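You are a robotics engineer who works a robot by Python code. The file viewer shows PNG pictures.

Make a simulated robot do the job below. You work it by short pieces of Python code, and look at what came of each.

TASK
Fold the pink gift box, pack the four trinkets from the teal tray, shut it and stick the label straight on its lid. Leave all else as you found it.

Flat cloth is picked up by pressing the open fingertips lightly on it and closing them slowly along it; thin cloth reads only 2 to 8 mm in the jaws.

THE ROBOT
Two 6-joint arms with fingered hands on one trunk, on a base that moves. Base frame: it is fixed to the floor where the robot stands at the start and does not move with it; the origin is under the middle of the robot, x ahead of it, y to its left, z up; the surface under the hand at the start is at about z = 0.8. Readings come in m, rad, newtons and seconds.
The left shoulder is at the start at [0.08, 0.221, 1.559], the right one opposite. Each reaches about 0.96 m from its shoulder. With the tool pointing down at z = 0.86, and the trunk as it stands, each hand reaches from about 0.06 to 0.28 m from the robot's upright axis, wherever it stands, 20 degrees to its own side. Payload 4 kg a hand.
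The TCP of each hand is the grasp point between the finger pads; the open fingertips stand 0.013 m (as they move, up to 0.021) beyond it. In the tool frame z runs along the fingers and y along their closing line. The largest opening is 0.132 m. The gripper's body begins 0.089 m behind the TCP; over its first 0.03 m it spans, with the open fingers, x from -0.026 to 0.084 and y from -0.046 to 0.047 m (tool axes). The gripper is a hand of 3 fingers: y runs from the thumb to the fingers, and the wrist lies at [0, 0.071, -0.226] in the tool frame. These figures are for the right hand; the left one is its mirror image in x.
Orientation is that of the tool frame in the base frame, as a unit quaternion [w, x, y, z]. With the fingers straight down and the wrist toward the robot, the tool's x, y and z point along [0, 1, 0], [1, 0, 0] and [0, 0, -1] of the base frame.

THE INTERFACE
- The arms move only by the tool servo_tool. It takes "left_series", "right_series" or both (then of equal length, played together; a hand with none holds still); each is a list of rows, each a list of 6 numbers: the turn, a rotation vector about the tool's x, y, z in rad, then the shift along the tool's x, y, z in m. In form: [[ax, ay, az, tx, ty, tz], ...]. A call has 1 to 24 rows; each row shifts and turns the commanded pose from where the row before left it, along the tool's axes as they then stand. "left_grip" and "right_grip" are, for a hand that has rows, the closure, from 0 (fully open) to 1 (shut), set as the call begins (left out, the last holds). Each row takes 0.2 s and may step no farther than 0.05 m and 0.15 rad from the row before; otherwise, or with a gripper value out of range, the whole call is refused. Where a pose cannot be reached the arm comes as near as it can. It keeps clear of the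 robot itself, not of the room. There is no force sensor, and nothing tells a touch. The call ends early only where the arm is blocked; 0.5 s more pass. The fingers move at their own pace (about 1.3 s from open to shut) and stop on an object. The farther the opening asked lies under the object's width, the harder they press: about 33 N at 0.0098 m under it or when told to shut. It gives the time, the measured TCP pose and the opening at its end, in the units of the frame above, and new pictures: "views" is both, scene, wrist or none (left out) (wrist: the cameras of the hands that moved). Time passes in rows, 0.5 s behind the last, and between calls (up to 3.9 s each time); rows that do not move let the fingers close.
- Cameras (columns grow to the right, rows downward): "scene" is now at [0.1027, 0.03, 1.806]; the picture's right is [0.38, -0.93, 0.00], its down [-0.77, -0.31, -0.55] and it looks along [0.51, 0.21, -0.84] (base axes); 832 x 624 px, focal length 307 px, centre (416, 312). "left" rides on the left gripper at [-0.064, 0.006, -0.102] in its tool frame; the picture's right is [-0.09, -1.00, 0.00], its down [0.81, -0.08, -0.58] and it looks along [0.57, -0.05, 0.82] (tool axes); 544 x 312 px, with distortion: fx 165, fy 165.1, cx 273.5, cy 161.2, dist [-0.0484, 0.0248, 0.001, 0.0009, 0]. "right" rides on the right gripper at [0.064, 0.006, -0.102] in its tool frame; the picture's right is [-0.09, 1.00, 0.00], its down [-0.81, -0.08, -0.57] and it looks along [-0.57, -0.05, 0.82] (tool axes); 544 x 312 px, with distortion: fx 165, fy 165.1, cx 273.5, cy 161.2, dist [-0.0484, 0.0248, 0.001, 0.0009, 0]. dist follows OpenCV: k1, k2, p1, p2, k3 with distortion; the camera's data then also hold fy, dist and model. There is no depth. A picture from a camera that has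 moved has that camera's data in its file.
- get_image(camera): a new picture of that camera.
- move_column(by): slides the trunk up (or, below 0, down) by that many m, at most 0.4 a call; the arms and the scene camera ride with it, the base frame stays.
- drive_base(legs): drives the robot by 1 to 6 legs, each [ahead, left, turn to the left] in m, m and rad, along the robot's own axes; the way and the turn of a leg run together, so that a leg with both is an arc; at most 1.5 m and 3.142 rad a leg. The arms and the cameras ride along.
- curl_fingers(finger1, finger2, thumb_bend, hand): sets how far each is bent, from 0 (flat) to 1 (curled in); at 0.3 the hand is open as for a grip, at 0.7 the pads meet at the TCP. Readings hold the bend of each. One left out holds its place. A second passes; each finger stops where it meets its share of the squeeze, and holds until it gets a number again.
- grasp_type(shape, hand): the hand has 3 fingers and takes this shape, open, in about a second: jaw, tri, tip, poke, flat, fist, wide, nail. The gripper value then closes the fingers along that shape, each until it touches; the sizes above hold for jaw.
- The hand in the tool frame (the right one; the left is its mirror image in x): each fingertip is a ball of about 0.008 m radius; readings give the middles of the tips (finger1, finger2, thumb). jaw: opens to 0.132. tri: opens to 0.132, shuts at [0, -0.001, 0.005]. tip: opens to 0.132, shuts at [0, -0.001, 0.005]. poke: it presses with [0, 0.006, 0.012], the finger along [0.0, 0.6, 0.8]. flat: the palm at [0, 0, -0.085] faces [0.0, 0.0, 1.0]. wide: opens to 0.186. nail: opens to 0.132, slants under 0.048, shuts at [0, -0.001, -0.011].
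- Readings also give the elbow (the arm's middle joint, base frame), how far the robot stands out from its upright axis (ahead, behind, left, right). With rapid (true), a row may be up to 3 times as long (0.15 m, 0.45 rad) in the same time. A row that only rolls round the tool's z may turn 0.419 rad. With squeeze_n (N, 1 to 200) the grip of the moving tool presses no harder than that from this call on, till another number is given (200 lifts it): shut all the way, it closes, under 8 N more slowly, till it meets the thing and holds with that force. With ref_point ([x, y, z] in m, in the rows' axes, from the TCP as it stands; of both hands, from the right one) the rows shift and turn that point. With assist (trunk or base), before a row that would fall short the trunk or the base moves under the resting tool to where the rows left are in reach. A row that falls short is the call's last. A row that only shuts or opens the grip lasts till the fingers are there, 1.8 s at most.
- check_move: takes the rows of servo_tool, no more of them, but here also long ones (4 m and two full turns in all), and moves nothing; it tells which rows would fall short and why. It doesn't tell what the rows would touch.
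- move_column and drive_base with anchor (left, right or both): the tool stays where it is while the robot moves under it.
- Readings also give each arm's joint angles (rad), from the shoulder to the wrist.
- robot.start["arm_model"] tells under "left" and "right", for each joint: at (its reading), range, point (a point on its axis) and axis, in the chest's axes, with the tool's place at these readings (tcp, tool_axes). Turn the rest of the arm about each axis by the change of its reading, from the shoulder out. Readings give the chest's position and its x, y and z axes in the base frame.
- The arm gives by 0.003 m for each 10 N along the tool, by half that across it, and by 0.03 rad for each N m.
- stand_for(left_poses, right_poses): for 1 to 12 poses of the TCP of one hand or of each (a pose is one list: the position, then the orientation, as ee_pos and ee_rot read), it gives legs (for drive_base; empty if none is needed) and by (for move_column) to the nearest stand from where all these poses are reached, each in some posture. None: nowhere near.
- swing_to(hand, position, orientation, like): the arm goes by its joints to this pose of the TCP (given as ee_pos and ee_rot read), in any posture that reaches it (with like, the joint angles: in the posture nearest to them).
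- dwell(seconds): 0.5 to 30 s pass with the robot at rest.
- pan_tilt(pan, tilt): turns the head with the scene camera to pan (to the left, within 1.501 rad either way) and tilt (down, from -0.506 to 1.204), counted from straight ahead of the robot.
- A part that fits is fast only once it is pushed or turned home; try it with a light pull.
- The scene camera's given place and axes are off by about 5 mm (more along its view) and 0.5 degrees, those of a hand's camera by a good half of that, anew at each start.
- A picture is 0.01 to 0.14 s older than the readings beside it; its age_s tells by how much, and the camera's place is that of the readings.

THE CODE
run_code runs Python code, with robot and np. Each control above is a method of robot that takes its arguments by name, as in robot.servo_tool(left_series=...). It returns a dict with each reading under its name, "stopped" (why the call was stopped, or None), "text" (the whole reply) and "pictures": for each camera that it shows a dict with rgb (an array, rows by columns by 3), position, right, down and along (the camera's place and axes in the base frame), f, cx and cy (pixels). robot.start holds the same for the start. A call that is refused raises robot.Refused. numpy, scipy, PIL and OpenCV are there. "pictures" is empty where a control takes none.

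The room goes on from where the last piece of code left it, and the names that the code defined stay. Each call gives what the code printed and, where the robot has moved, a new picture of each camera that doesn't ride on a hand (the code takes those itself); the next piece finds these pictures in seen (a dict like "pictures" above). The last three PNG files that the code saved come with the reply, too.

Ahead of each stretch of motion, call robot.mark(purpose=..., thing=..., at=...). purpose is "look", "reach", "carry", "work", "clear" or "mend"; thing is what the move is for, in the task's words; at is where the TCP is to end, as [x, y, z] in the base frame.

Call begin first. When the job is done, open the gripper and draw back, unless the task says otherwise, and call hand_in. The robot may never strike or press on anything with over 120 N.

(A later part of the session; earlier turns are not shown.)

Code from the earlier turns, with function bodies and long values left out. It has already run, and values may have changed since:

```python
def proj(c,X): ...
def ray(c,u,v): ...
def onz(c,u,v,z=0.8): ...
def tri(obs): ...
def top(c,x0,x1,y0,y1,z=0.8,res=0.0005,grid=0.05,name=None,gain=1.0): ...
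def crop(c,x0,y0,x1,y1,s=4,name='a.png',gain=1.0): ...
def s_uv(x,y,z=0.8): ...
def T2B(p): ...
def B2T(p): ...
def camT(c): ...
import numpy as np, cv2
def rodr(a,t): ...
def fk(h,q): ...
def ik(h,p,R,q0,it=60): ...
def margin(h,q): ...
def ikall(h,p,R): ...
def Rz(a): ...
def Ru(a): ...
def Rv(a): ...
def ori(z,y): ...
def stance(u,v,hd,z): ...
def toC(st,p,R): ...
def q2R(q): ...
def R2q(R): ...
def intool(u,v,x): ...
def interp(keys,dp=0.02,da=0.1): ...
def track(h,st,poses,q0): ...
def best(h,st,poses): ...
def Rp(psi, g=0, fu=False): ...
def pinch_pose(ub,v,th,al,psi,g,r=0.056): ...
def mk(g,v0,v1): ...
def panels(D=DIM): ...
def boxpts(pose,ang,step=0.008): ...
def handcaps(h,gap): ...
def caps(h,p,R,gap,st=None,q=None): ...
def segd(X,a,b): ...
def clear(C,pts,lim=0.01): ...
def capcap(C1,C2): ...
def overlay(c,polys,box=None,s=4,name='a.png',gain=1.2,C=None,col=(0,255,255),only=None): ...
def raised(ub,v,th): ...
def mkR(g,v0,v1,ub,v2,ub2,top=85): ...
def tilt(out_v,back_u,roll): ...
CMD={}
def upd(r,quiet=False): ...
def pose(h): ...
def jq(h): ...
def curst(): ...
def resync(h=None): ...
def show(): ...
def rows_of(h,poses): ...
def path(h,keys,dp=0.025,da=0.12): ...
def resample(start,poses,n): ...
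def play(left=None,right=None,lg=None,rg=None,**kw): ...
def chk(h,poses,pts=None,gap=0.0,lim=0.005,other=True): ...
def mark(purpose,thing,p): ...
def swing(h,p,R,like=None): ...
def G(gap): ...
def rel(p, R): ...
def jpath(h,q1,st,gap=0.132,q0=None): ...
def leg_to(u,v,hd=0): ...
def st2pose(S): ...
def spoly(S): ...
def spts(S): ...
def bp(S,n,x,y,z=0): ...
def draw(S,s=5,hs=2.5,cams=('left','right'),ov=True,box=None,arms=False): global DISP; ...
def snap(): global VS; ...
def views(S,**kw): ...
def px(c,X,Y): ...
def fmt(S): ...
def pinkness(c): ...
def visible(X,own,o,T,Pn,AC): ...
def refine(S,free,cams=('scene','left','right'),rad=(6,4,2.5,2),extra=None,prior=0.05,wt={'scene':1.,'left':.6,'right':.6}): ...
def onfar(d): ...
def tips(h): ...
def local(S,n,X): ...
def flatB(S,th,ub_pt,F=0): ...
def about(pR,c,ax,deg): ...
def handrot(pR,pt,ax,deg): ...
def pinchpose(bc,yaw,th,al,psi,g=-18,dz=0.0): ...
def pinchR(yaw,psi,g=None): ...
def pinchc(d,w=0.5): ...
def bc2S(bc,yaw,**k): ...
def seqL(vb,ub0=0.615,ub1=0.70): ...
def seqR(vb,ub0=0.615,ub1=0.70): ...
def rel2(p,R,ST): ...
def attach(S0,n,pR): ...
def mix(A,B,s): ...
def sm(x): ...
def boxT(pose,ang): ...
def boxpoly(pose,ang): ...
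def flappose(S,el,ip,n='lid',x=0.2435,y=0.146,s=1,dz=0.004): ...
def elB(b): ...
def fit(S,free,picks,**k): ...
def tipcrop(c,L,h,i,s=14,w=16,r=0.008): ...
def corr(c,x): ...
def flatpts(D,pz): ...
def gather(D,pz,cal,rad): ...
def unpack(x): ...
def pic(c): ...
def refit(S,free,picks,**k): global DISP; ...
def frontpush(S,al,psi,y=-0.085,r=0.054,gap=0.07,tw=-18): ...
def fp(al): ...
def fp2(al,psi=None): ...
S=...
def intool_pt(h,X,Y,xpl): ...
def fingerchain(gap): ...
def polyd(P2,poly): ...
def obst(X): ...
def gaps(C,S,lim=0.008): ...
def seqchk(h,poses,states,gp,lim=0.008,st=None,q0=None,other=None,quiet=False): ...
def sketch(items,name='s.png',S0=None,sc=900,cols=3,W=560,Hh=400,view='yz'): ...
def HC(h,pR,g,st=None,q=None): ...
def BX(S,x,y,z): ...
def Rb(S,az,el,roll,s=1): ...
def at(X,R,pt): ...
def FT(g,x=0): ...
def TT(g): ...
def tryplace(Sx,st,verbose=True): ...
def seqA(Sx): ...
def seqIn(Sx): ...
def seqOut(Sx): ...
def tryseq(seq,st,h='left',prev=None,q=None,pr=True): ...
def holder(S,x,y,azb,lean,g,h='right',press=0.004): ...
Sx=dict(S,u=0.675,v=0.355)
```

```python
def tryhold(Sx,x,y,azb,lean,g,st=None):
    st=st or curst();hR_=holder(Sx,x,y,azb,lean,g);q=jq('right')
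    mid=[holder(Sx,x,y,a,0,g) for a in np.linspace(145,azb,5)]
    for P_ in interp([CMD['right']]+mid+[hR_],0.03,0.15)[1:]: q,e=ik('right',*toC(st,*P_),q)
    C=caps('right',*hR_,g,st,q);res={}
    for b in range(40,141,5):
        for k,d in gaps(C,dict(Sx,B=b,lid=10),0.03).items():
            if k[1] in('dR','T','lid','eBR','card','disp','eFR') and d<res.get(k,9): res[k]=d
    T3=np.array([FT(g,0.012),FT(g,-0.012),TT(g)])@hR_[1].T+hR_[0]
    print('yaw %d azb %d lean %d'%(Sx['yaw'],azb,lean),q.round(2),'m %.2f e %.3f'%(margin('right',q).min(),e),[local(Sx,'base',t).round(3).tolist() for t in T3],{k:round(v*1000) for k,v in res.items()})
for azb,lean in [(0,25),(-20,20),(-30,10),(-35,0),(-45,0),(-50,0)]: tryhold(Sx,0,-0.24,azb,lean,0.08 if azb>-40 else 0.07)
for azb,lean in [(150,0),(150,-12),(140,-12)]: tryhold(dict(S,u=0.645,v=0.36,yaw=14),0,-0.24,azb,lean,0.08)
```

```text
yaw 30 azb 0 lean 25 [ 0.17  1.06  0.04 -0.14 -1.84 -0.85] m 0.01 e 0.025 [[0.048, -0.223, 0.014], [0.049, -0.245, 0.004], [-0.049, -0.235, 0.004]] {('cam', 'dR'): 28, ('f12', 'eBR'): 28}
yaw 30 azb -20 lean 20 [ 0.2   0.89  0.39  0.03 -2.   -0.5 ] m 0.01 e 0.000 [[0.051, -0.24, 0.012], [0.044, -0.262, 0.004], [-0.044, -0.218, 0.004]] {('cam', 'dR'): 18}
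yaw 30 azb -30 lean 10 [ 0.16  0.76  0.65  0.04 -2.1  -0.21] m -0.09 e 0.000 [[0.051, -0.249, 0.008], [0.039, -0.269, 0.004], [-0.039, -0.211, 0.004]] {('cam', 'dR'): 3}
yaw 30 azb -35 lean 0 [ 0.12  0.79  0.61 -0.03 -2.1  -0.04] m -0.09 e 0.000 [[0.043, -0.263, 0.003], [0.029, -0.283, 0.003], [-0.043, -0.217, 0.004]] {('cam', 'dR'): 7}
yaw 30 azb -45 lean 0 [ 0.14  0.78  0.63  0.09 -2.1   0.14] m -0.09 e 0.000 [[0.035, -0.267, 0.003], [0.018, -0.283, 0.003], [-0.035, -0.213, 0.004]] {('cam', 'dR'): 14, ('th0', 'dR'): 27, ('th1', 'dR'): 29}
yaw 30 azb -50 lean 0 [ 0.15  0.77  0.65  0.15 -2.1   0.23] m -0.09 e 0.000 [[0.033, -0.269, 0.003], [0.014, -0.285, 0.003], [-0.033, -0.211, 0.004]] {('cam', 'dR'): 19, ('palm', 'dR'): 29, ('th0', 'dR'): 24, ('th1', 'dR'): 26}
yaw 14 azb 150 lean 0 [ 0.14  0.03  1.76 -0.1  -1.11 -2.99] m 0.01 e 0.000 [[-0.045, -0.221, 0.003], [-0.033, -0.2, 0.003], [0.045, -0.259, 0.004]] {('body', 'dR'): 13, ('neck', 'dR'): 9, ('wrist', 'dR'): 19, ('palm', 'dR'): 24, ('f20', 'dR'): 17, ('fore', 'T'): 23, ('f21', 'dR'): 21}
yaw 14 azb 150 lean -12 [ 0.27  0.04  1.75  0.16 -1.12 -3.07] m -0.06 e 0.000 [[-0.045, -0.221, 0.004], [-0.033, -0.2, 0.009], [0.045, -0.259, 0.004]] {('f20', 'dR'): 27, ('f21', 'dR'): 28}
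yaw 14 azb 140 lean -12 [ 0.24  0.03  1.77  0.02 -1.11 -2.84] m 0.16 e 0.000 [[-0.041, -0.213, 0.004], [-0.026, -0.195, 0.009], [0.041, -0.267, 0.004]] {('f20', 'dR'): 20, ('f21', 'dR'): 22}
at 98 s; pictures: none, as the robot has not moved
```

```python
def seqA(Sx):
    return [('flap40',flappose(dict(Sx,B=40),29,8,x=0.23,y=0.14)),('flap90',flappose(dict(Sx,B=90),20,18,x=0.23,y=0.14)),('flap140',flappose(dict(Sx,B=138,lid=10),-5,14,x=0.23,y=0.14)),('flap72',flappose(dict(Sx,B=72),25,15,x=0.23,y=0.14)),
      ('earB0',at(BX(Sx,0.10,0.17,0.035),Rb(Sx,22,30,90),FT(0.03))),('earB1',at(BX(Sx,0.03,0.07,0.035),Rb(Sx,10,35,90),FT(0.03))),
      ('earF0',at(BX(Sx,-0.10,0.17,0.035),Rb(Sx,10,35,105),TT(0.03))),('earF1',at(BX(Sx,-0.035,0.07,0.035),Rb(Sx,0,40,100),TT(0.03)))]
def seqOut(Sx): return [('under',at(BX(Sx,-0.055,0.26,-0.025),Rb(Sx,25,12,90),TT(0.025))),('s20',at(BX(Sx,-0.045,0.25,0.04),Rb(Sx,25,15,105),TT(0.025))),('s45',at(BX(Sx,-0.035,0.225,0.09),Rb(Sx,20,20,135),TT(0.06))),('s90',at(BX(Sx,-0.03,0.13,0.14),Rb(Sx,10,30,170),TT(0.06))),
      ('i45',at(BX(Sx,-0.02,0.08,0.125),Rb(Sx,10,38,170),TT(0.06))),('i90',at(BX(Sx,-0.02,0.065,0.088),Rb(Sx,20,52,165),TT(0.06))),('pinch',at(BX(Sx,-0.02,0.1,0.035),Rb(Sx,90,75,90),TT(0.01)))]
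for u_,v_,yw_ in [(0.645,0.39,20),(0.655,0.40,22)]:
    Sx=dict(S,u=u_,v=v_,yaw=yw_)
    for azb,lean in [(140,-12),(143,-8)]: tryhold(Sx,0,-0.238,azb,lean,0.075)
    tryseq(seqA(Sx)+seqOut(Sx),curst())
```

```text
yaw 20 azb 140 lean -12 [ 0.15  0.08  1.71  0.03 -1.1  -2.86] m 0.14 e 0.000 [[-0.039, -0.213, 0.004], [-0.024, -0.195, 0.009], [0.039, -0.263, 0.004]] {('f20', 'dR'): 19, ('f21', 'dR'): 20}
yaw 20 azb 143 lean -8 [ 0.12  0.08  1.7  -0.01 -1.11 -2.91] m 0.10 e 0.000 [[-0.04, -0.215, 0.004], [-0.026, -0.196, 0.007], [0.04, -0.261, 0.004]] {('neck', 'dR'): 28, ('f20', 'dR'): 18, ('f21', 'dR'): 20}
  flap40 [ 0.33  0.21  1.34  1.6  -1.79  0.75] err 0.000 minmarg 0.22 step 0.20 maxv 0.861 table 0.106
  flap90 [ 0.31 -0.14  1.91  1.28 -1.91  0.1 ] err 0.000 minmarg 0.10 step 0.12 maxv 0.812 table 0.147
 flap140 [ 0.25 -0.37  2.02  0.81 -1.79 -0.88] err 0.000 minmarg 0.22 step 0.17 maxv 0.772 table 0.090
  flap72 [ 0.32 -0.01  1.76  1.42 -1.88  0.38] err 0.000 minmarg 0.12 step 0.16 maxv 0.830 table 0.153
   earB0 [ 0.33 -0.06  1.62  1.15 -1.9   0.2 ] err 0.000 minmarg 0.10 step 0.07 maxv 0.827 table 0.064
   earB1 [ 0.01 -0.08  1.69  1.11 -1.85  0.33] err 0.000 minmarg 0.16 step 0.08 maxv 0.729 table 0.074
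   earF0 [ 0.37 -0.36  1.88  1.18 -2.08  0.34] err 0.000 minmarg -0.07 step 0.09 maxv 0.799 table 0.093
   earF1 [ 0.   -0.04  1.66  1.14 -1.97  0.46] err 0.000 minmarg 0.03 step 0.10 maxv 0.729 table 0.079
   under [ 0.85 -0.22  1.38  1.03 -2.18 -0.52] err 0.000 minmarg -0.18 step 0.15 maxv 0.902 table 0.073
     s20 [ 0.81 -0.28  1.6   1.32 -2.24  0.02] err 0.000 minmarg -0.23 step 0.18 maxv 0.896 table 0.081
     s45 [ 0.73 -0.28  1.66  1.65 -2.11  0.71] err 0.000 minmarg -0.10 step 0.18 maxv 0.887 table 0.086
     s90 [ 0.36 -0.4   1.94  1.74 -1.53  1.39] err 0.000 minmarg 0.48 step 0.18 maxv 0.793 table 0.125
     i45 [ 0.13 -0.36  1.97  1.59 -1.29  1.47] err 0.000 minmarg 0.59 step 0.12 maxv 0.745 table 0.126
     i90 [-0.06 -0.39  2.06  1.25 -1.03  1.67] err 0.000 minmarg 0.50 step 0.19 maxv 0.735 table 0.120
   pinch [-0.41 -0.24  2.11  0.37 -1.22  2.22] err 0.000 minmarg 0.46 step 0.19 maxv 0.750 table 0.122
yaw 22 azb 140 lean -12 [ 0.12  0.12  1.65  0.04 -1.09 -2.87] m 0.13 e 0.000 [[-0.039, -0.213, 0.004], [-0.024, -0.195, 0.009], [0.039, -0.263, 0.004]] {('f20', 'dR'): 19, ('f21', 'dR'): 20}
yaw 22 azb 143 lean -8 [ 0.09  0.13  1.65 -0.01 -1.1  -2.91] m 0.09 e 0.000 [[-0.04, -0.215, 0.004], [-0.026, -0.196, 0.007], [0.04, -0.261, 0.004]] {('neck', 'dR'): 28, ('f20', 'dR'): 18, ('f21', 'dR'): 20}
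  flap40 [ 0.35  0.21  1.34  1.6  -1.78  0.75] err 0.000 minmarg 0.23 step 0.20 maxv 0.871 table 0.106
  flap90 [ 0.33 -0.14  1.91  1.28 -1.9   0.1 ] err 0.000 minmarg 0.11 step 0.12 maxv 0.819 table 0.147
 flap140 [ 0.26 -0.37  2.02  0.81 -1.77 -0.87] err 0.000 minmarg 0.23 step 0.17 maxv 0.776 table 0.088
  flap72 [ 0.34 -0.01  1.76  1.42 -1.87  0.38] err 0.000 minmarg 0.14 step 0.16 maxv 0.839 table 0.153
   earB0 [ 0.35 -0.06  1.62  1.15 -1.89  0.21] err 0.000 minmarg 0.11 step 0.07 maxv 0.834 table 0.064
   earB1 [ 0.03 -0.08  1.69  1.11 -1.84  0.34] err 0.000 minmarg 0.17 step 0.08 maxv 0.729 table 0.074
   earF0 [ 0.38 -0.36  1.88  1.19 -2.06  0.35] err 0.000 minmarg -0.05 step 0.09 maxv 0.803 table 0.092
   earF1 [ 0.02 -0.04  1.65  1.14 -1.96  0.47] err 0.000 minmarg 0.04 step 0.09 maxv 0.729 table 0.079
   under [ 0.87 -0.23  1.39  1.04 -2.17 -0.51] err 0.000 minmarg -0.16 step 0.15 maxv 0.904 table 0.074
     s20 [ 0.83 -0.29  1.61  1.33 -2.22  0.02] err 0.000 minmarg -0.22 step 0.18 maxv 0.898 table 0.082
     s45 [ 0.76 -0.29  1.66  1.65 -2.1   0.71] err 0.000 minmarg -0.09 step 0.18 maxv 0.890 table 0.087
     s90 [ 0.37 -0.4   1.94  1.74 -1.51  1.38] err 0.000 minmarg 0.50 step 0.18 maxv 0.796 table 0.126
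     i45 [ 0.15 -0.35  1.97  1.59 -1.28  1.47] err 0.000 minmarg 0.59 step 0.12 maxv 0.749 table 0.126
     i90 [-0.05 -0.39  2.06  1.24 -1.01  1.67] err 0.000 minmarg 0.51 step 0.19 maxv 0.733 table 0.120
   pinch [-0.39 -0.24  2.1   0.36 -1.21  2.23] err 0.000 minmarg 0.47 step 0.19 maxv 0.748 table 0.122
at 98 s; pictures: none, as the robot has not moved
```

```python
for u_,v_,yw_,dz in [(0.645,0.35,20,0),(0.645,0.35,20,0.08),(0.645,0.32,20,0),(0.645,0.32,20,0.08),(0.66,0.34,23,0.0),(0.66,0.34,23,0.08)]:
    Sx=dict(S,u=u_,v=v_,yaw=yw_);st=stance(0.171,0.429,0,1.37+dz);print('--',u_,v_,yw_,dz)
    tryhold(Sx,0,-0.238,156-yw_,-12,0.07,st)
    tryseq(seqA(Sx)+seqOut(Sx),st,pr=False)
```

```text
-- 0.645 0.35 20 0
yaw 20 azb 136 lean -12 [ 0.23  0.08  1.71  0.05 -1.1  -2.88] m 0.12 e 0.000 [[-0.035, -0.212, 0.004], [-0.019, -0.195, 0.009], [0.035, -0.264, 0.004]] {('f20', 'dR'): 18, ('fore', 'T'): 29, ('f21', 'dR'): 19}
flap40 0.30 | flap90 0.21 | flap140 0.35 | flap72 0.22 | earB0 0.20 | earB1 0.27 | earF0 0.08 | earF1 0.13 | under -0.09 | s20 -0.13 | s45 0.00 | s90 0.59 | i45 0.57 | i90 0.50 | pinch 0.49
-- 0.645 0.35 20 0.08
yaw 20 azb 136 lean -12 [ 0.23  0.08  1.47  0.05 -0.87 -2.9 ] m 0.10 e 0.000 [[-0.035, -0.212, 0.004], [-0.019, -0.195, 0.009], [0.035, -0.264, 0.004]] {('f20', 'dR'): 18, ('f21', 'dR'): 19}
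flap40 0.30 | flap90 0.28 | flap140 0.50 | flap72 0.27 | earB0 0.30 | earB1 0.37 | earF0 0.17 | earF1 0.24 | under 0.05 | s20 -0.06 | s45 -0.01 | s90 0.60 | i45 0.81 | i90 0.75 | pinch 0.71
-- 0.645 0.32 20 0
yaw 20 azb 136 lean -12 [ 0.3   0.1   1.68  0.1  -1.1  -2.96] m 0.04 e 0.000 [[-0.035, -0.212, 0.004], [-0.019, -0.195, 0.009], [0.035, -0.264, 0.004]] {('cam', 'disp'): 17, ('fore', 'T'): 21, ('f20', 'dR'): 18, ('f21', 'dR'): 19}
flap40 0.37 | flap90 0.30 | flap140 0.44 | flap72 0.30 | earB0 0.28 | earB1 0.34 | earF0 0.21 | earF1 0.21 | under 0.00 | s20 -0.02 | s45 0.11 | s90 0.58 | i45 0.58 | i90 0.51 | pinch 0.53
-- 0.645 0.32 20 0.08
yaw 20 azb 136 lean -12 [ 0.3   0.1   1.44  0.11 -0.87 -2.99] m 0.01 e 0.000 [[-0.035, -0.212, 0.004], [-0.019, -0.195, 0.009], [0.035, -0.264, 0.004]] {('cam', 'disp'): 17, ('f20', 'dR'): 18, ('f21', 'dR'): 19}
flap40 0.36 | flap90 0.37 | flap140 0.60 | flap72 0.35 | earB0 0.38 | earB1 0.45 | earF0 0.29 | earF1 0.31 | under 0.12 | s20 0.03 | s45 0.10 | s90 0.73 | i45 0.81 | i90 0.77 | pinch 0.63
-- 0.66 0.34 23 0.0
yaw 23 azb 133 lean -12 [ 0.23  0.15  1.62  0.05 -1.09 -2.88] m 0.12 e 0.000 [[-0.034, -0.21, 0.004], [-0.017, -0.194, 0.009], [0.034, -0.266, 0.004]] {('fore', 'T'): 21, ('f20', 'dR'): 17, ('f21', 'dR'): 18}
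flap40 0.37 | flap90 0.30 | flap140 0.45 | flap72 0.30 | earB0 0.28 | earB1 0.35 | earF0 0.21 | earF1 0.21 | under 0.00 | s20 -0.02 | s45 0.11 | s90 0.58 | i45 0.58 | i90 0.51 | pinch 0.52
-- 0.66 0.34 23 0.08
yaw 23 azb 133 lean -12 [ 0.23  0.16  1.38  0.05 -0.85 -2.9 ] m 0.11 e 0.000 [[-0.034, -0.21, 0.004], [-0.017, -0.194, 0.009], [0.034, -0.266, 0.004]] {('f20', 'dR'): 17, ('f21', 'dR'): 18}
flap40 0.36 | flap90 0.37 | flap140 0.60 | flap72 0.35 | earB0 0.38 | earB1 0.45 | earF0 0.29 | earF1 0.31 | under 0.12 | s20 0.03 | s45 0.09 | s90 0.73 | i45 0.81 | i90 0.76 | pinch 0.62
at 98 s; pictures: none, as the robot has not moved
```

```python
Sx=dict(S,u=0.648,v=0.335,yaw=22)
fLd=attach(S,'base',CMD['left'])
n=10
sts=[mix(S,Sx,sm(np.clip((i+1-2)/(n-2),0,1))) for i in range(n)]
plL=[fLd(s_) for s_ in sts]
hold1=holder(Sx,0,-0.238,135,-12,0.07)
hov=(hold1[0]+[0,0,0.03],hold1[1])
p0_,R0_=CMD['right']
kR=[(p0_+[-0.003,-0.01,0.03],R0_),(p0_+[-0.003,-0.035,0.056],R0_)]
plR=path('right',kR,dp=0.04)+[]
mid=(np.array([hov[0][0]-0.035,hov[0][1]+0.0,0.895]),interp([kR[-1],hov],1,0.25)[1][1])
plR=plR+interp([kR[-1],mid,hov],0.024,0.1)[1:]
print(len(plR),len(plL))
plR=plR+[plR[-1]]*(n-len(plR))
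qsL=seqchk('left',plL,sts,0.11,lim=-0.006)
qsR=seqchk('right',plR,sts[:len(plR)]+[Sx]*(len(plR)-n),0.07,lim=0.012,other=[caps('left',*plL[min(i,n-1)],0.11,curst(),qsL[min(i,n-1)]) for i in range(len(plR))])
print([np.round(p[0],3).tolist() for p in plR])
```

```text
9 10
left 10 rows; ikerr 0.0001 margin [1.34 1.29 0.94 2.37 0.72 0.7 ] max step 0.02 other (9,) q end [-0.53  0.14  1.63  0.5  -1.28  2.27]
    ('th2', 'base') rows 0-9 min -6.2 mm at 0
right 10 rows; ikerr 0.0000 margin [ 1.59  1.14  0.5   2.74  0.6  -0.06] max step 0.08 other (np.float64(0.106), 'th2', 'th0', 0) q end [ 0.26  0.14  1.72  0.07 -1.18 -2.92]
    ('f12', 'eFR') rows 6-6 min 11.4 mm at 6
[[0.676, 0.217, 0.881], [0.676, 0.192, 0.907], [0.683, 0.174, 0.904], [0.69, 0.155, 0.901], [0.697, 0.137, 0.898], [0.704, 0.119, 0.895], [0.715, 0.119, 0.877], [0.727, 0.119, 0.86], [0.739, 0.119, 0.842], [0.739, 0.119, 0.842]]
at 98 s; pictures: none, as the robot has not moved
```

```python
kR=[(p0_+[0.003,-0.006,0.03],Rz(-5)@R0_),(p0_+[0.003,-0.025,0.056],Rz(-11)@R0_)]
mid=(np.array([hov[0][0]-0.03,hov[0][1]+0.005,0.895]),hov[1])
plR=kR+interp([kR[-1],mid,hov],0.022,0.1)[1:]
print(len(plR));plR=plR+[plR[-1]]*(n-len(plR))
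qsR=seqchk('right',plR,sts[:len(plR)]+[Sx]*(len(plR)-n),0.07,lim=0.012)
if min(margin('right',q).min() for q in qsR)>0.02 and len(plR)==n:
    mark('carry','flat gift box',plL[-1][0])
    play(left=plL,right=plR)
    snap();views(Sx,s=4)
```

```text
9
right 10 rows; ikerr 0.0000 margin [1.6  1.15 0.5  2.75 0.59 0.09] max step 0.08 other (9,) q end [ 0.26  0.14  1.72  0.07 -1.18 -2.92]
    ('f12', 'eFR') rows 6-6 min 10.6 mm at 6
left p [0.6454 0.3661 0.8152] err mm [ 1.7 -1.2  4.9] deg [ 0.  -0.5  0.1] gap 0.1096 q [-0.54  0.14  1.66  0.48 -1.29  2.29]
right p [0.741  0.1171 0.8415] err mm [ 2.2 -1.9 -0.8] deg [ 0.1 -0.1  0.3] gap 0.0697 q [ 0.26  0.14  1.72  0.08 -1.18 -2.93]
at 100 s; pictures: scene, a.png, b.png
```

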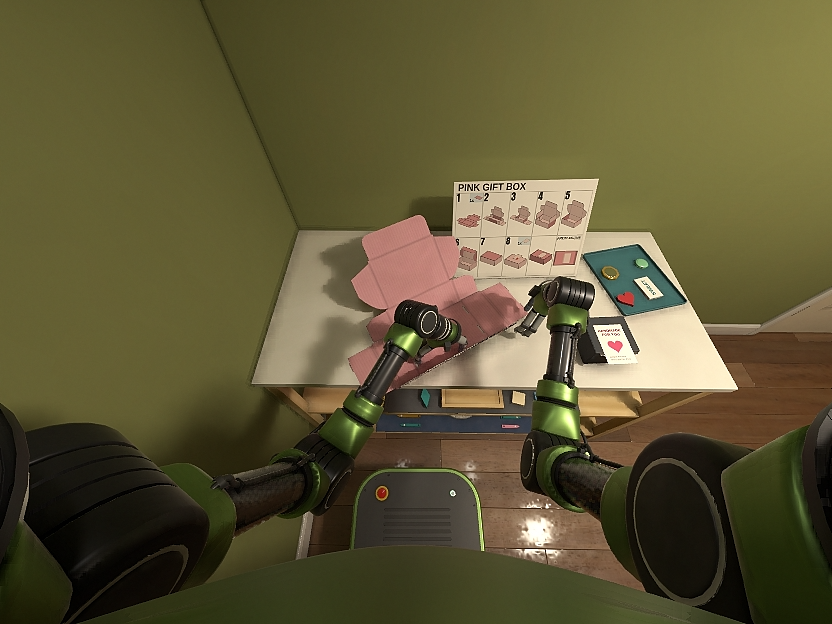

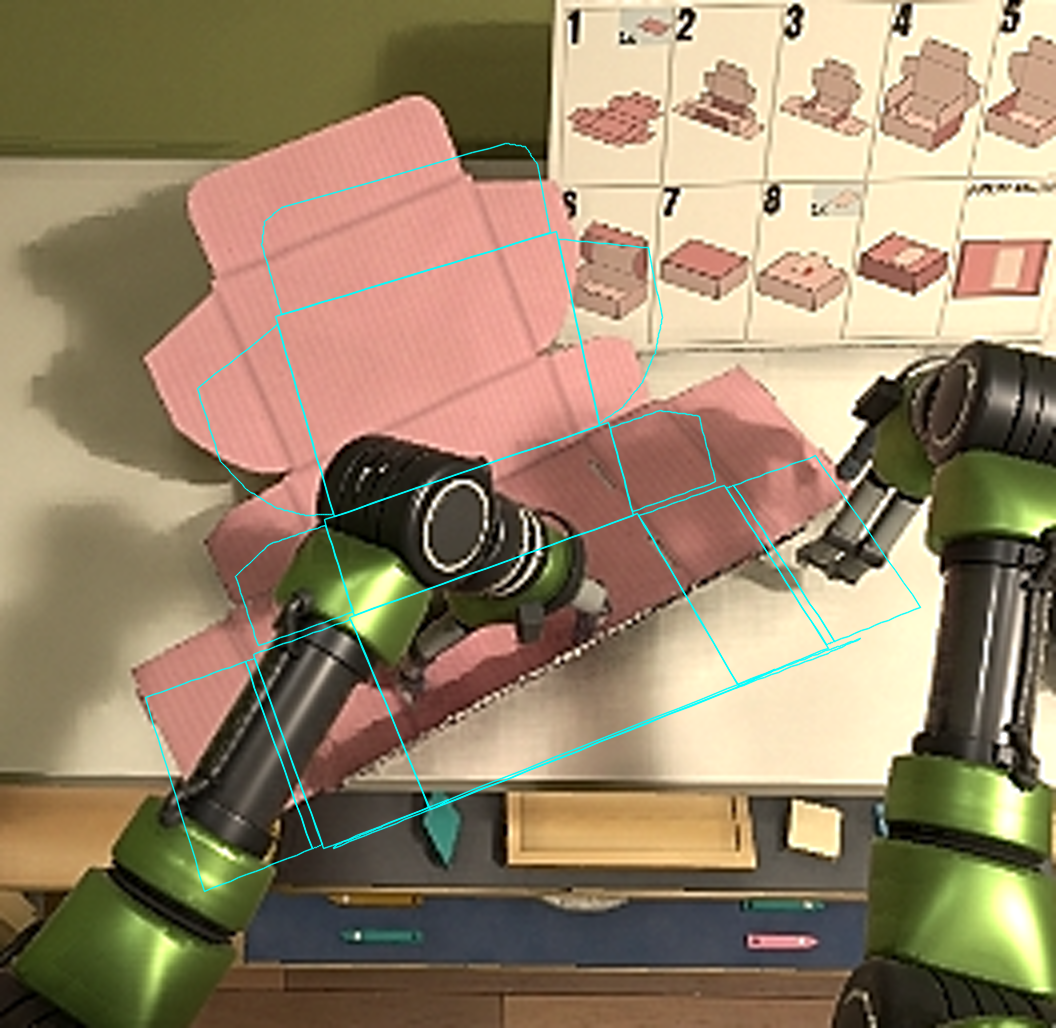

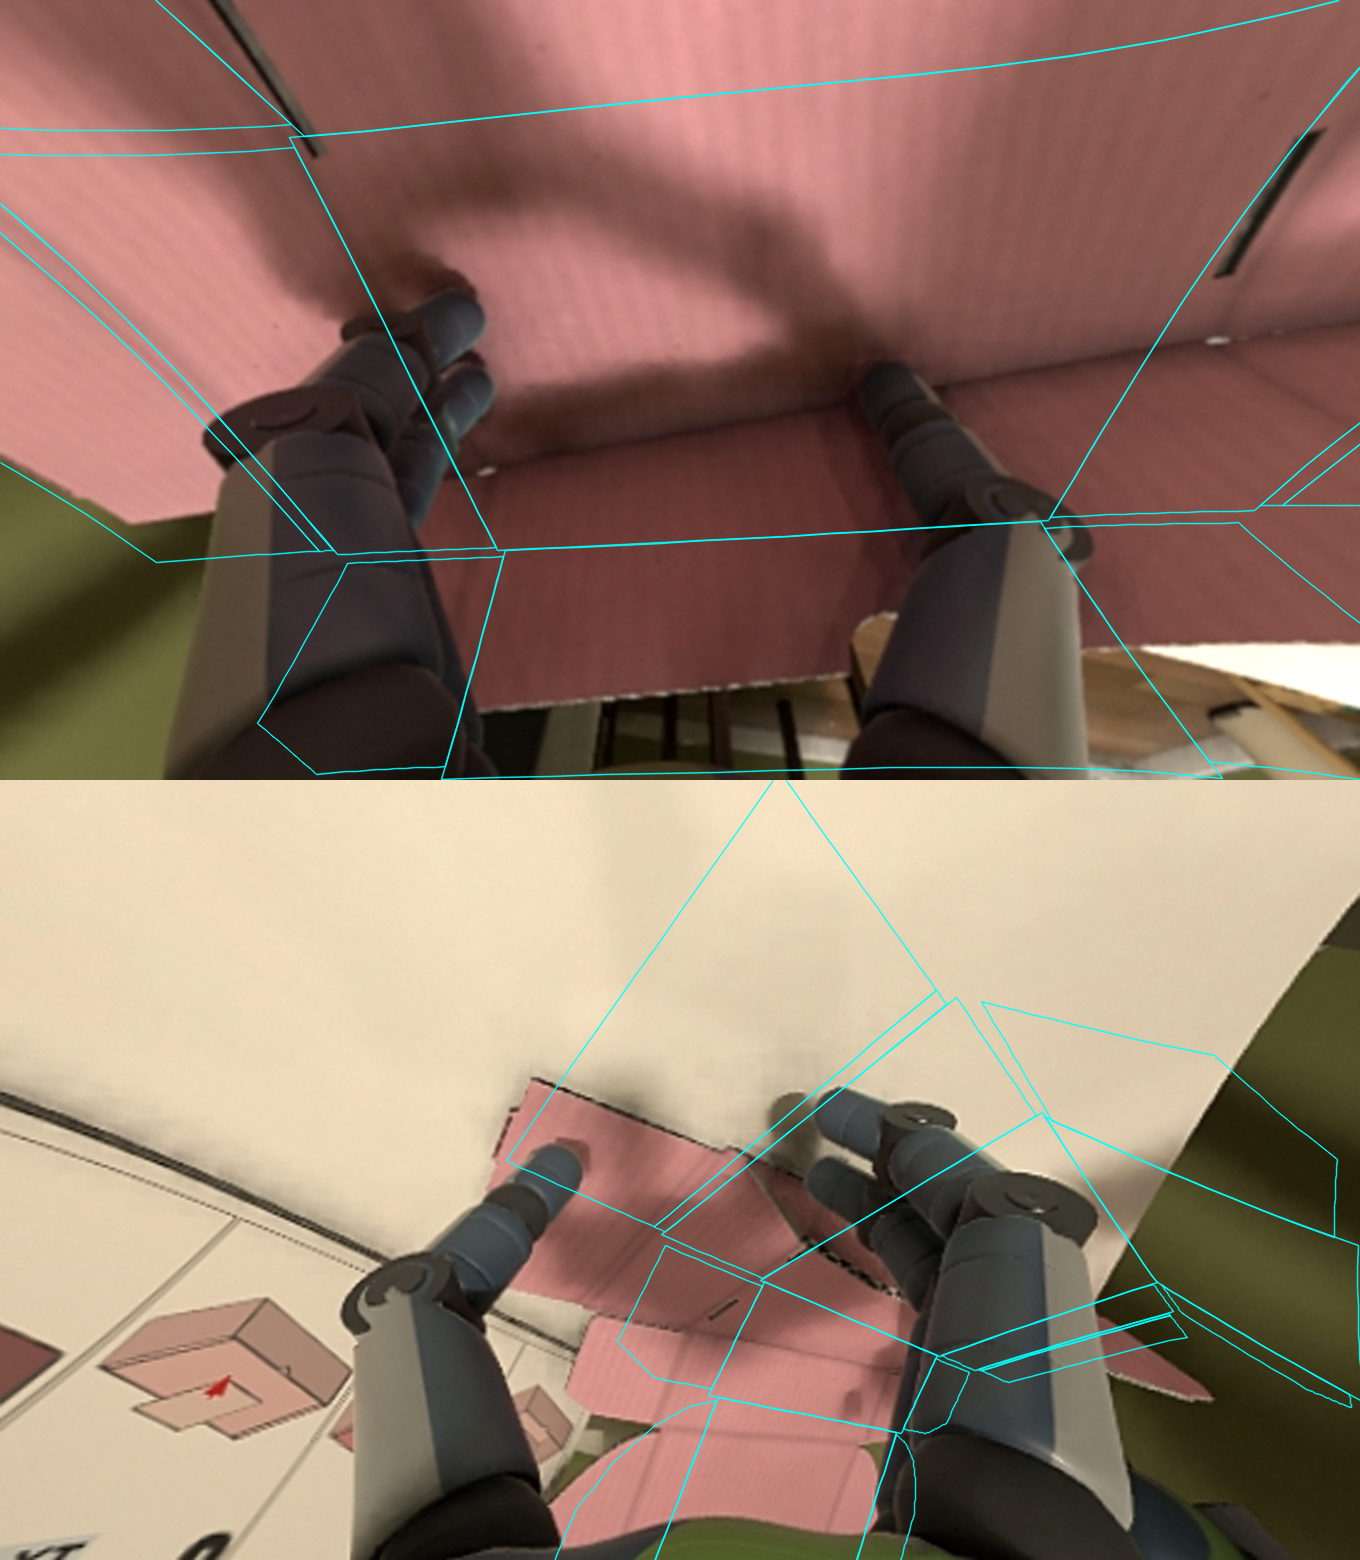

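```python
S=fit(dict(S,u=0.705,v=0.36,yaw=29),['u','v','yaw','F','B','lid'],[('scene','lid',2,216,279),('scene','lid',3,472,176),('scene','dL',5,143,358),('scene','IR',2,740,366),('scene','IL',2,133,670),('left','IL',3,130,523),
 ('right','IR',3,533,1080),('right','eBR',2,567,1392),('right','eBR',1,593,1317),('left','F',('e',2),600,702),('left','F',('e',2),800,680),('left','F',('e',2),1150,647),('left','base',('e',3),700,433),('left','base',('e',3),1100,360),('scene','F',('e',2),500,692)])
print([local(S,'base',t).round(4).tolist() for t in tips('left')]);print([local(S,'base',t).round(4).tolist() for t in tips('right')])
views(S,s=4)
```

```text
fit rms 0.78 {'u': 0.7069, 'v': 0.3582, 'z': 0.803, 'yaw': 29.9, 'pitch': 0.0, 'roll': 0.0, 'F': 72.7, 'B': 38.8, 'lid': 9.3, 'dL': 3.1, 'SL': 0.0, 'T': 3.6, 'dR': 3.0, 'eFR': -1.0}
   res [-0.9  0.8  0.1 -0.4  0.2  0.5 -0.5  0.3 -1.6  0.   2.1 -0.9  0.6 -1.7 -0.5  0.2  1.   0.   1.1  0.5  0.3  1.2  0.3 -0.5]
[[-0.0183, 0.0936, 0.0081], [-0.0411, 0.1025, 0.0074], [-0.0688, -0.0221, 0.0071]]
[[-0.1251, -0.1984, 0.0335], [-0.1063, -0.1841, 0.0379], [-0.0635, -0.2601, 0.0331]]
at 100 s; pictures: a.png, b.png
```

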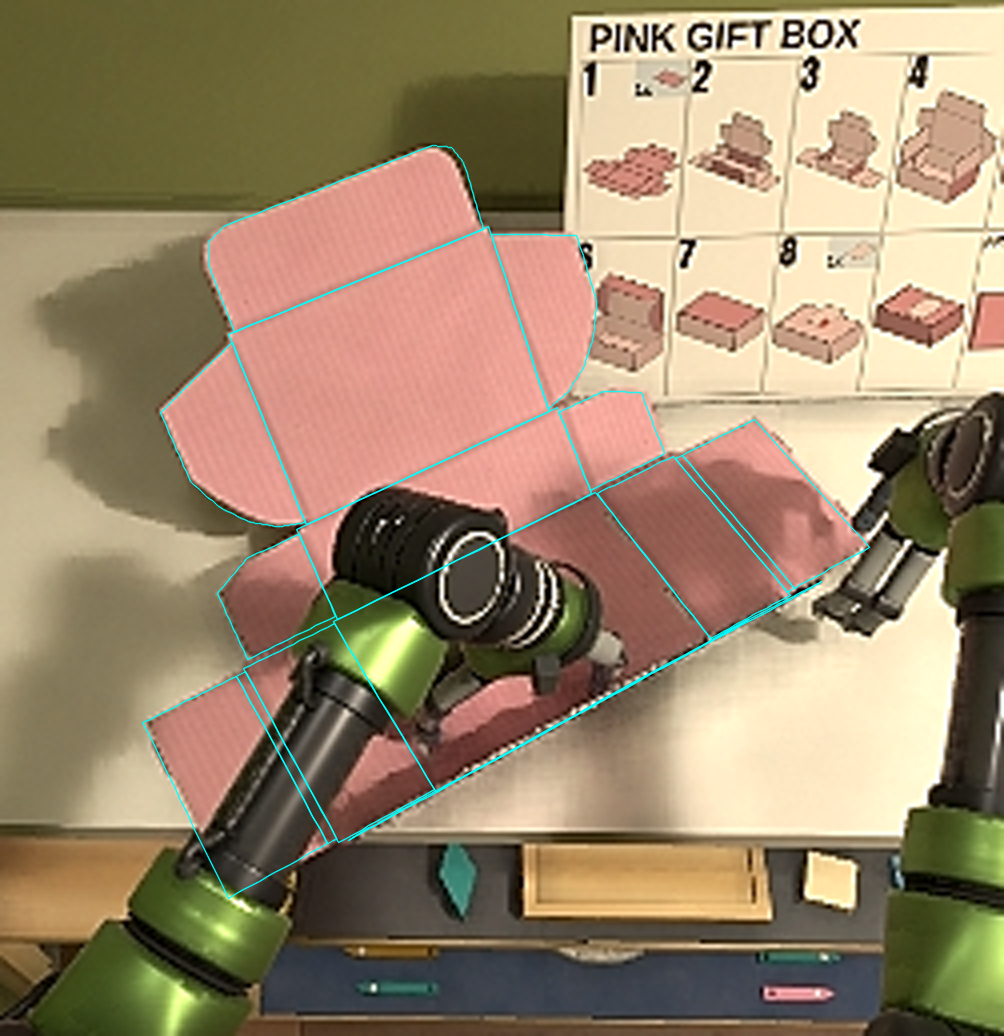

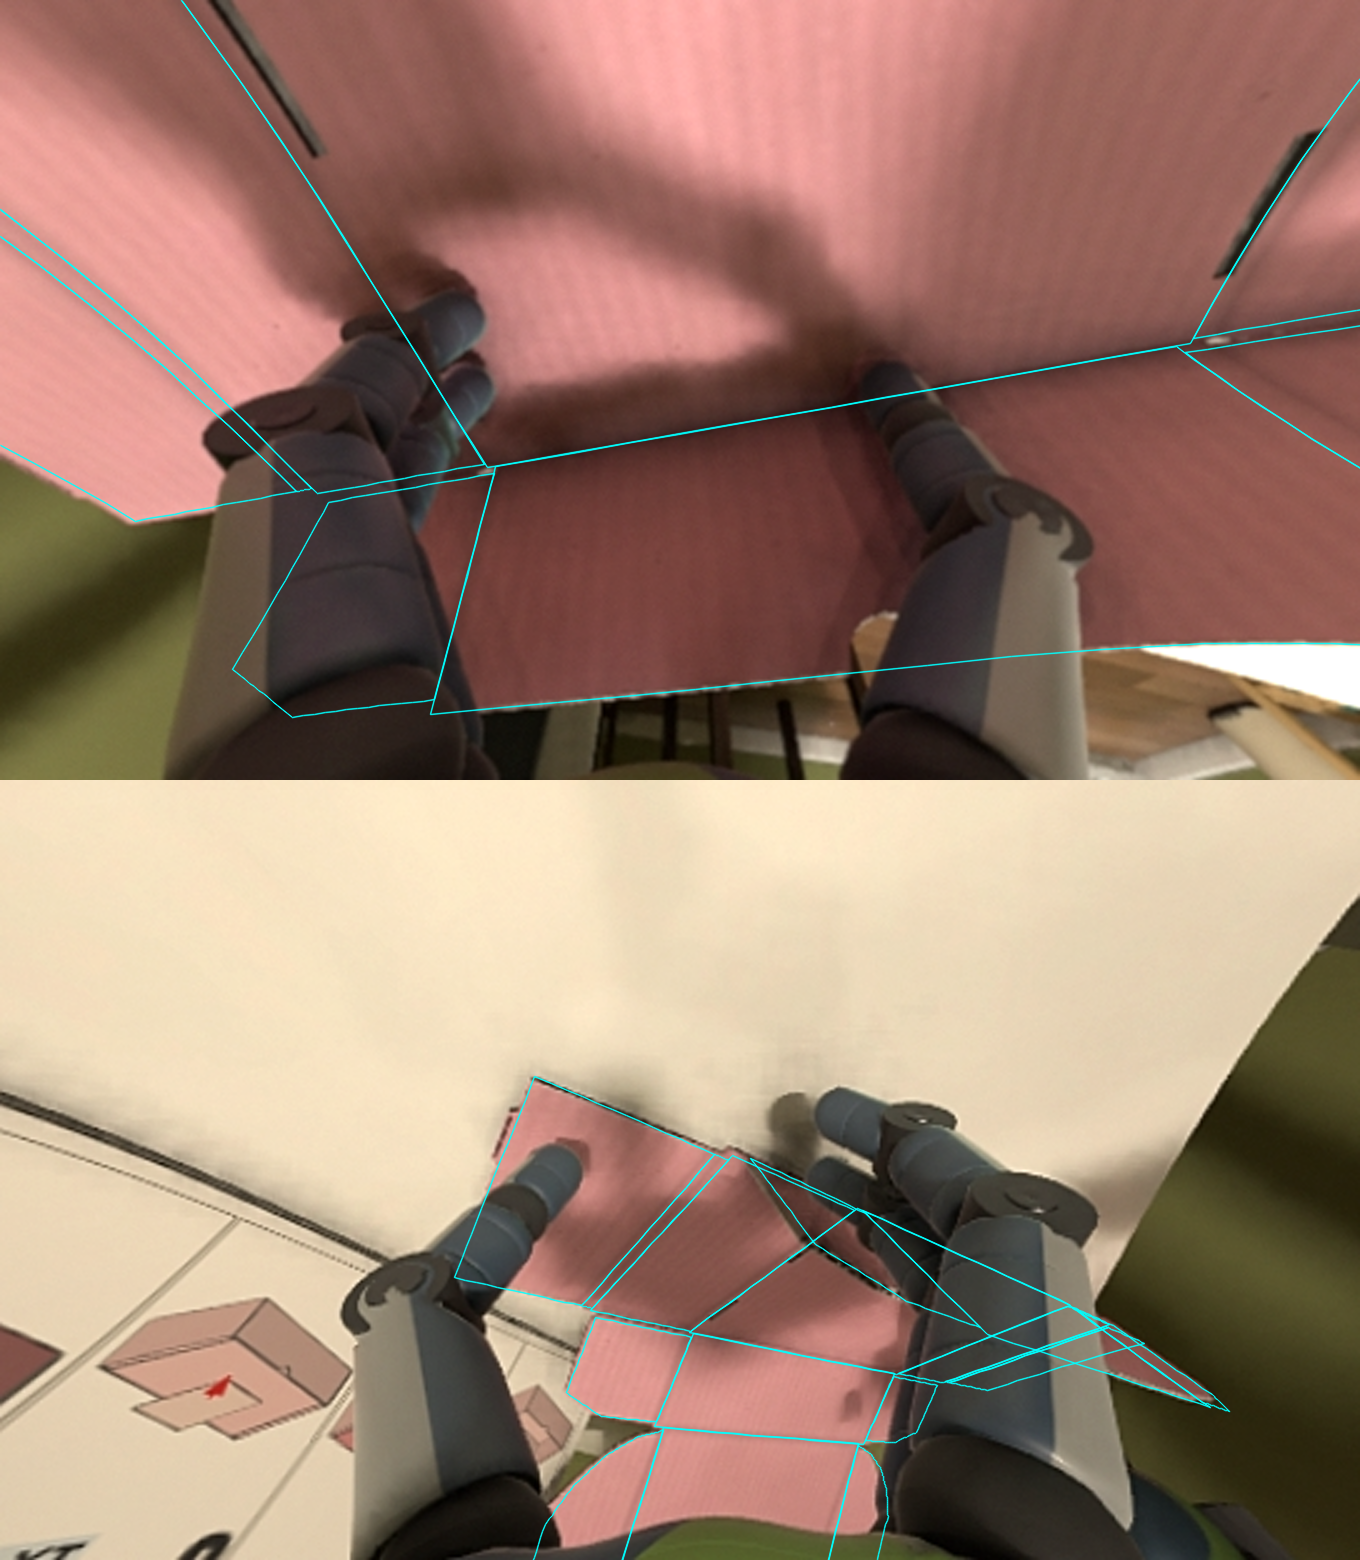

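```python
Q=Rz(S['yaw']);pc,Rc=CMD['left'];th_=np.array(TT(0.11))
t0=pc+Rc@th_;t1=t0+Q@np.array([0.001,-0.018,0]);t1[2]=0.8142
keys=[(t1-Rc@th_,Rc)]
for k in range(1,8):
    f_=sm(k/7);Rk=Rz(3.5*f_)@Rc;keys.append((t1+Q@np.array([-0.072,0.018,0])*f_-Rk@th_,Rk))
plL=[((pc+keys[0][0])/2+[0,0,0.004],Rc)]+keys
pR_,RR_=CMD['right'];plR=[(pR_+Q@np.array([0.003,-0.028,0])*f_,RR_) for f_ in (0.5,1,1,1,1,1,1,1,1)]
sts=[S,S]+[mix(S,Sx,sm(k/7)) for k in range(1,8)]
seqchk('left',plL,sts,0.11,lim=0.0);seqchk('right',plR,sts,0.07,lim=0.015)
mark('mend','flat gift box',plL[-1][0])
play(left=plL,right=plR)
snap();views(Sx,s=4)
```

```text
left 9 rows; ikerr 0.0000 margin [1.17 1.2  0.8  2.37 0.71 0.5 ] max step 0.05 other (9,) q end [-0.7   0.05  1.77  0.37 -1.23  2.5 ]
    ('th2', 'F') rows 6-8 min -1.3 mm at 8
right 9 rows; ikerr 0.0000 margin [1.57 1.32 0.88 2.76 0.83 0.04] max step 0.04 other (9,) q end [ 0.3   0.2   1.64  0.1  -1.17 -2.96]
    ('f21', 'eFR') rows 0-3 min 8.3 mm at 0
    ('f22', 'eFR') rows 0-3 min 5.5 mm at 0
left p [0.5763 0.3307 0.8173] err mm [-2.1 -0.3 -1.5] deg [-0.4 -0.2 -0.1] gap 0.1072 q [-0.71  0.04  1.78  0.37 -1.22  2.51]
right p [0.7577 0.0952 0.8401] err mm [ 2.3 -1.  -2.2] deg [ 0.1 -0.1  0.3] gap 0.0697 q [ 0.3   0.19  1.65  0.11 -1.17 -2.97]
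at 104 s; pictures: scene, a.png, b.png
```

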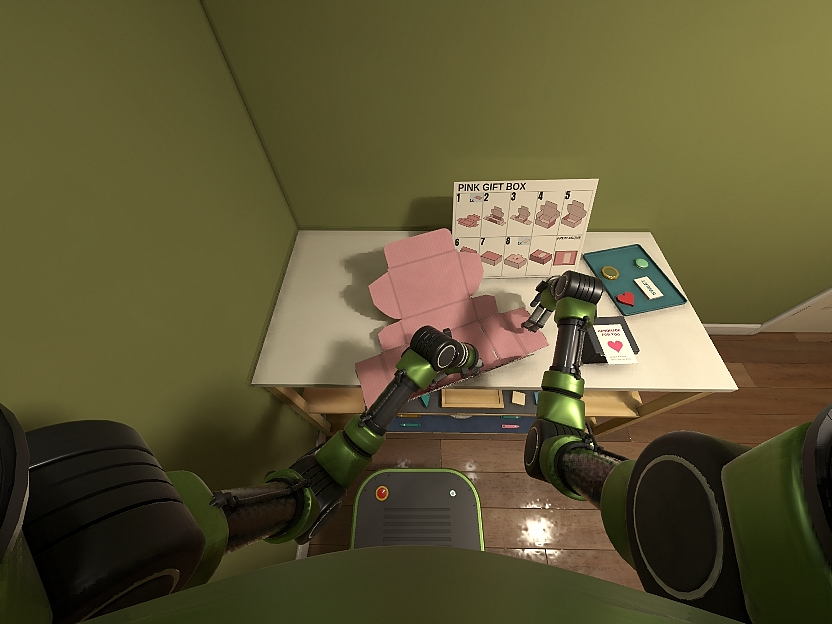

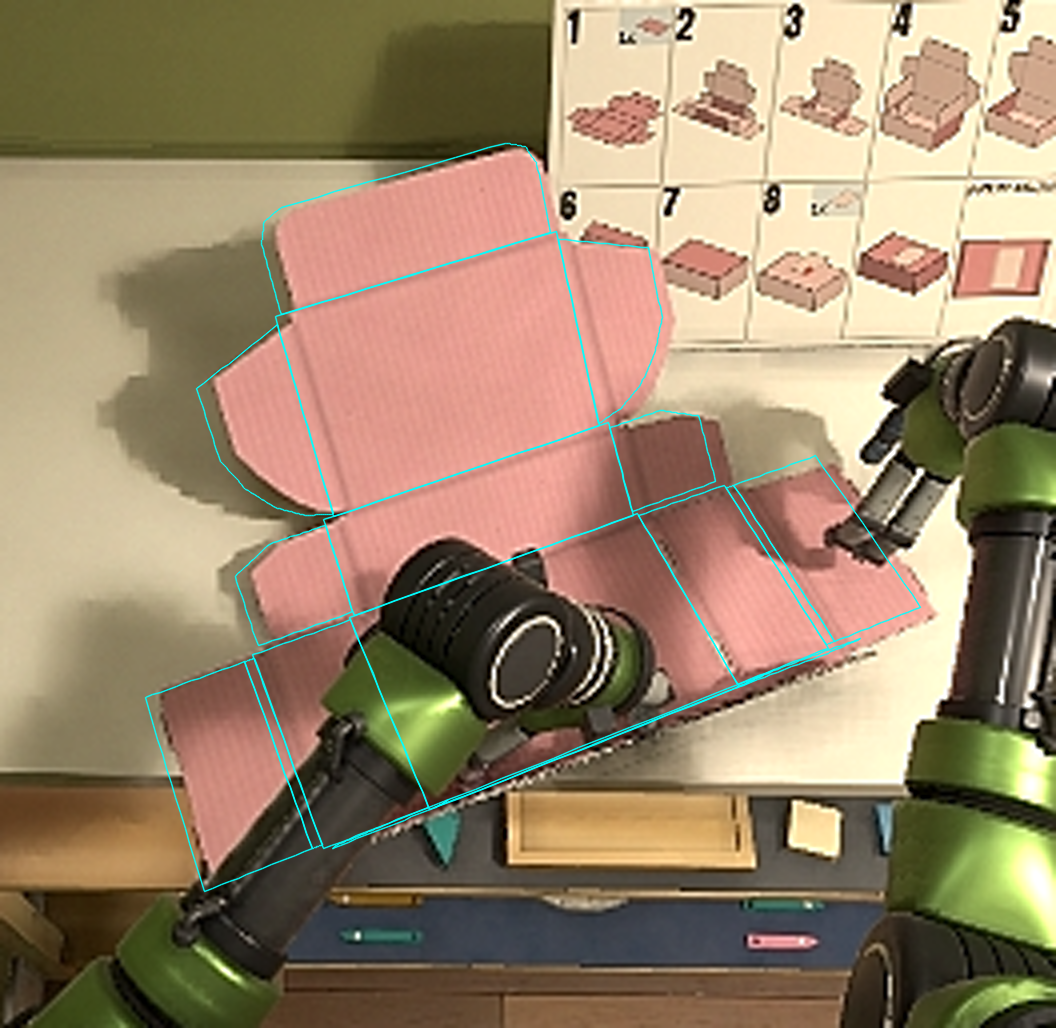

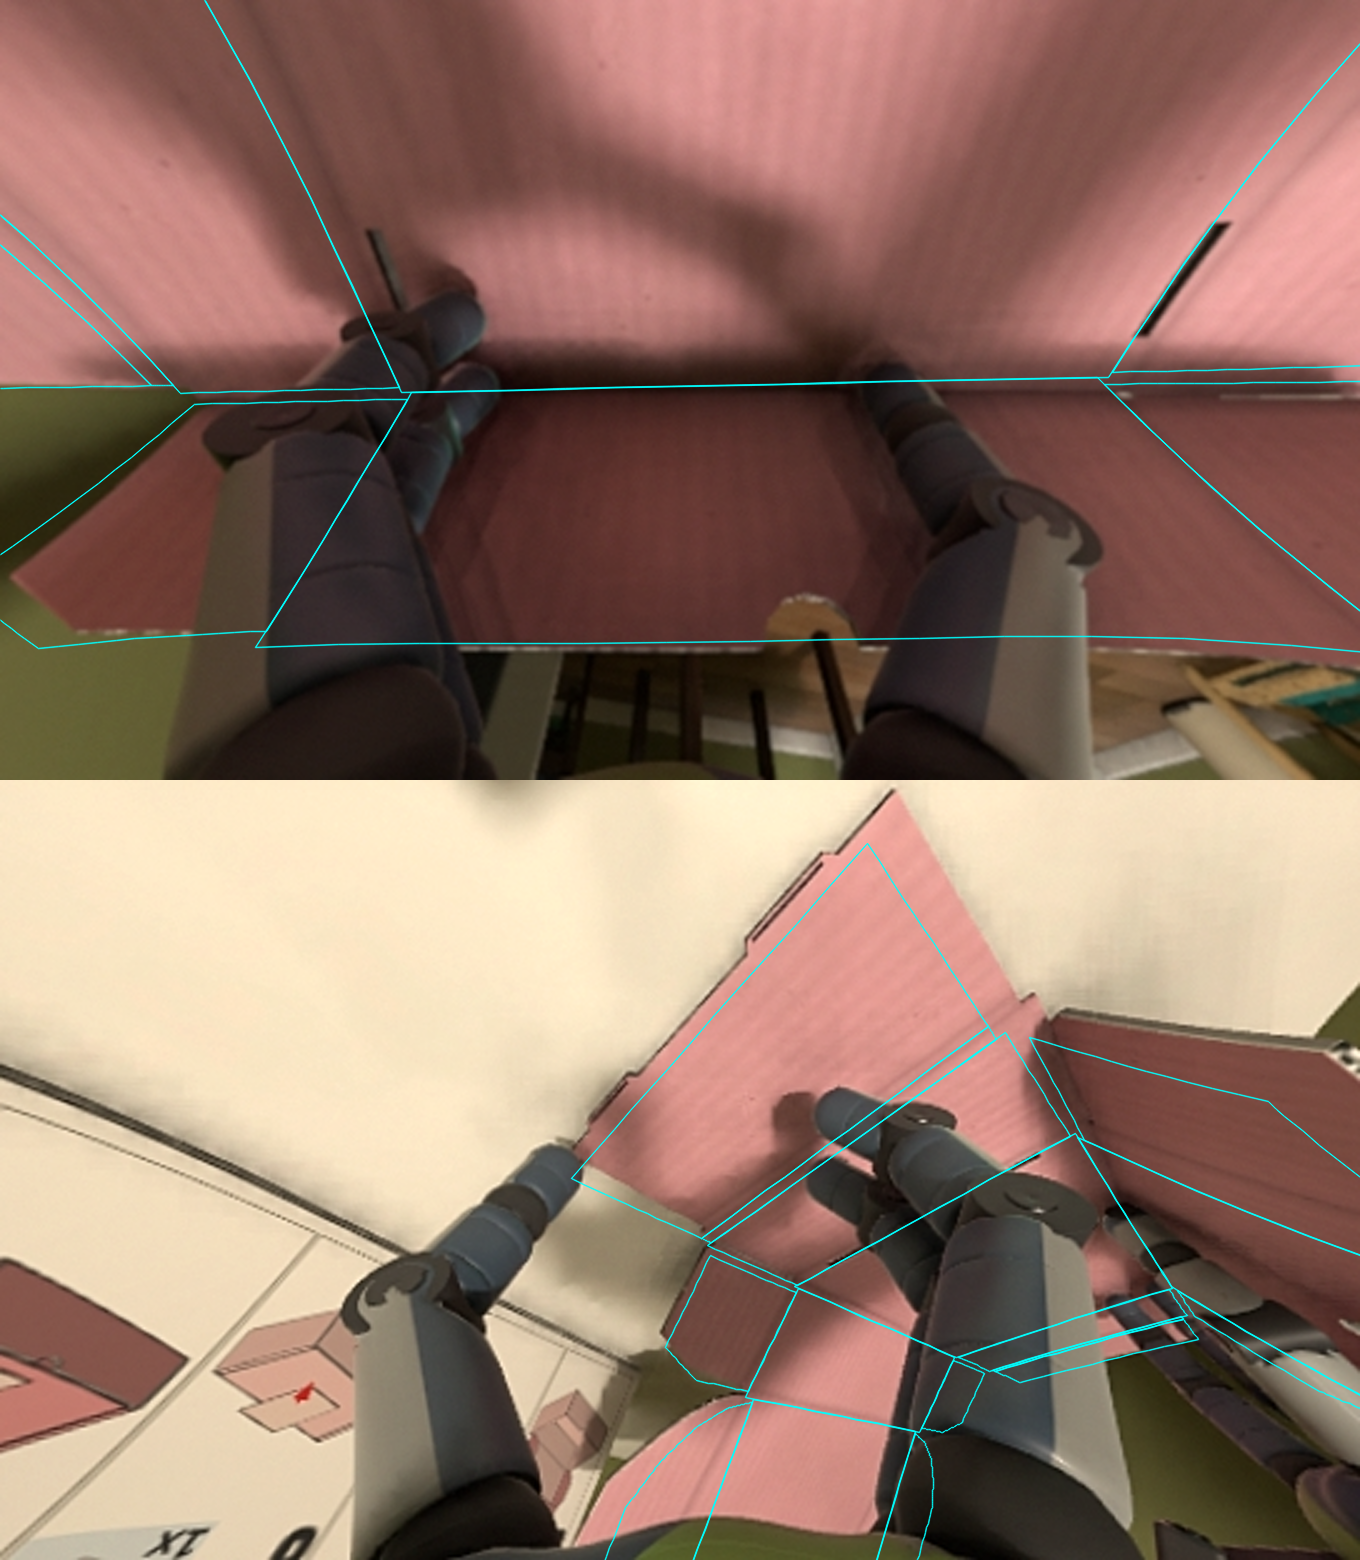

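```python
S=fit(dict(Sx,v=0.328,yaw=21),['u','v','yaw','F','B','lid'],[('scene','lid',2,291,316),('scene','lid',3,568,238),('scene','dL',5,213,381),('scene','IR',2,830,463),('scene','IR',3,935,616),('scene','IL',2,158,697),
 ('right','IR',3,895,790),('right','eBR',2,662,1336),('right','eFR',1,1055,1017),('left','eFL',2,12,577),('left','F',('e',2),600,650),('left','F',('e',2),1150,652),('left','base',('e',3),700,388),('left','SL',('e',3),100,385),('scene','F',('e',2),560,762)])
print([local(S,'base',t).round(4).tolist() for t in tips('left')]);print([local(S,'base',t).round(4).tolist() for t in tips('right')])
views(S,s=4)
```

```text
fit rms 1.10 {'u': 0.648, 'v': 0.3294, 'z': 0.803, 'yaw': 20.5, 'pitch': 0.0, 'roll': 0.0, 'F': 67.8, 'B': 38.6, 'lid': 8.5, 'dL': 3.1, 'SL': 0.0, 'T': 3.6, 'dR': 3.0, 'eFR': -1.0}
   res [-0.5 -1.3  0.8 -1.7 -0.7 -0.1 -0.3 -0.3 -0.9 -0.1 -1.4 -2.4  0.3 -0.  -1.3  0.3 -2.2 -1.3 -0.3  2.8 -0.4 -0.3 -0.5  0.1 -2.5]
[[-0.0488, 0.0879, 0.0097], [-0.0729, 0.0899, 0.01], [-0.072, -0.0383, 0.0098]]
[[-0.018, -0.2361, 0.0321], [-0.0018, -0.2189, 0.0365], [0.0528, -0.2869, 0.0317]]
at 104 s; pictures: a.png, b.png
```

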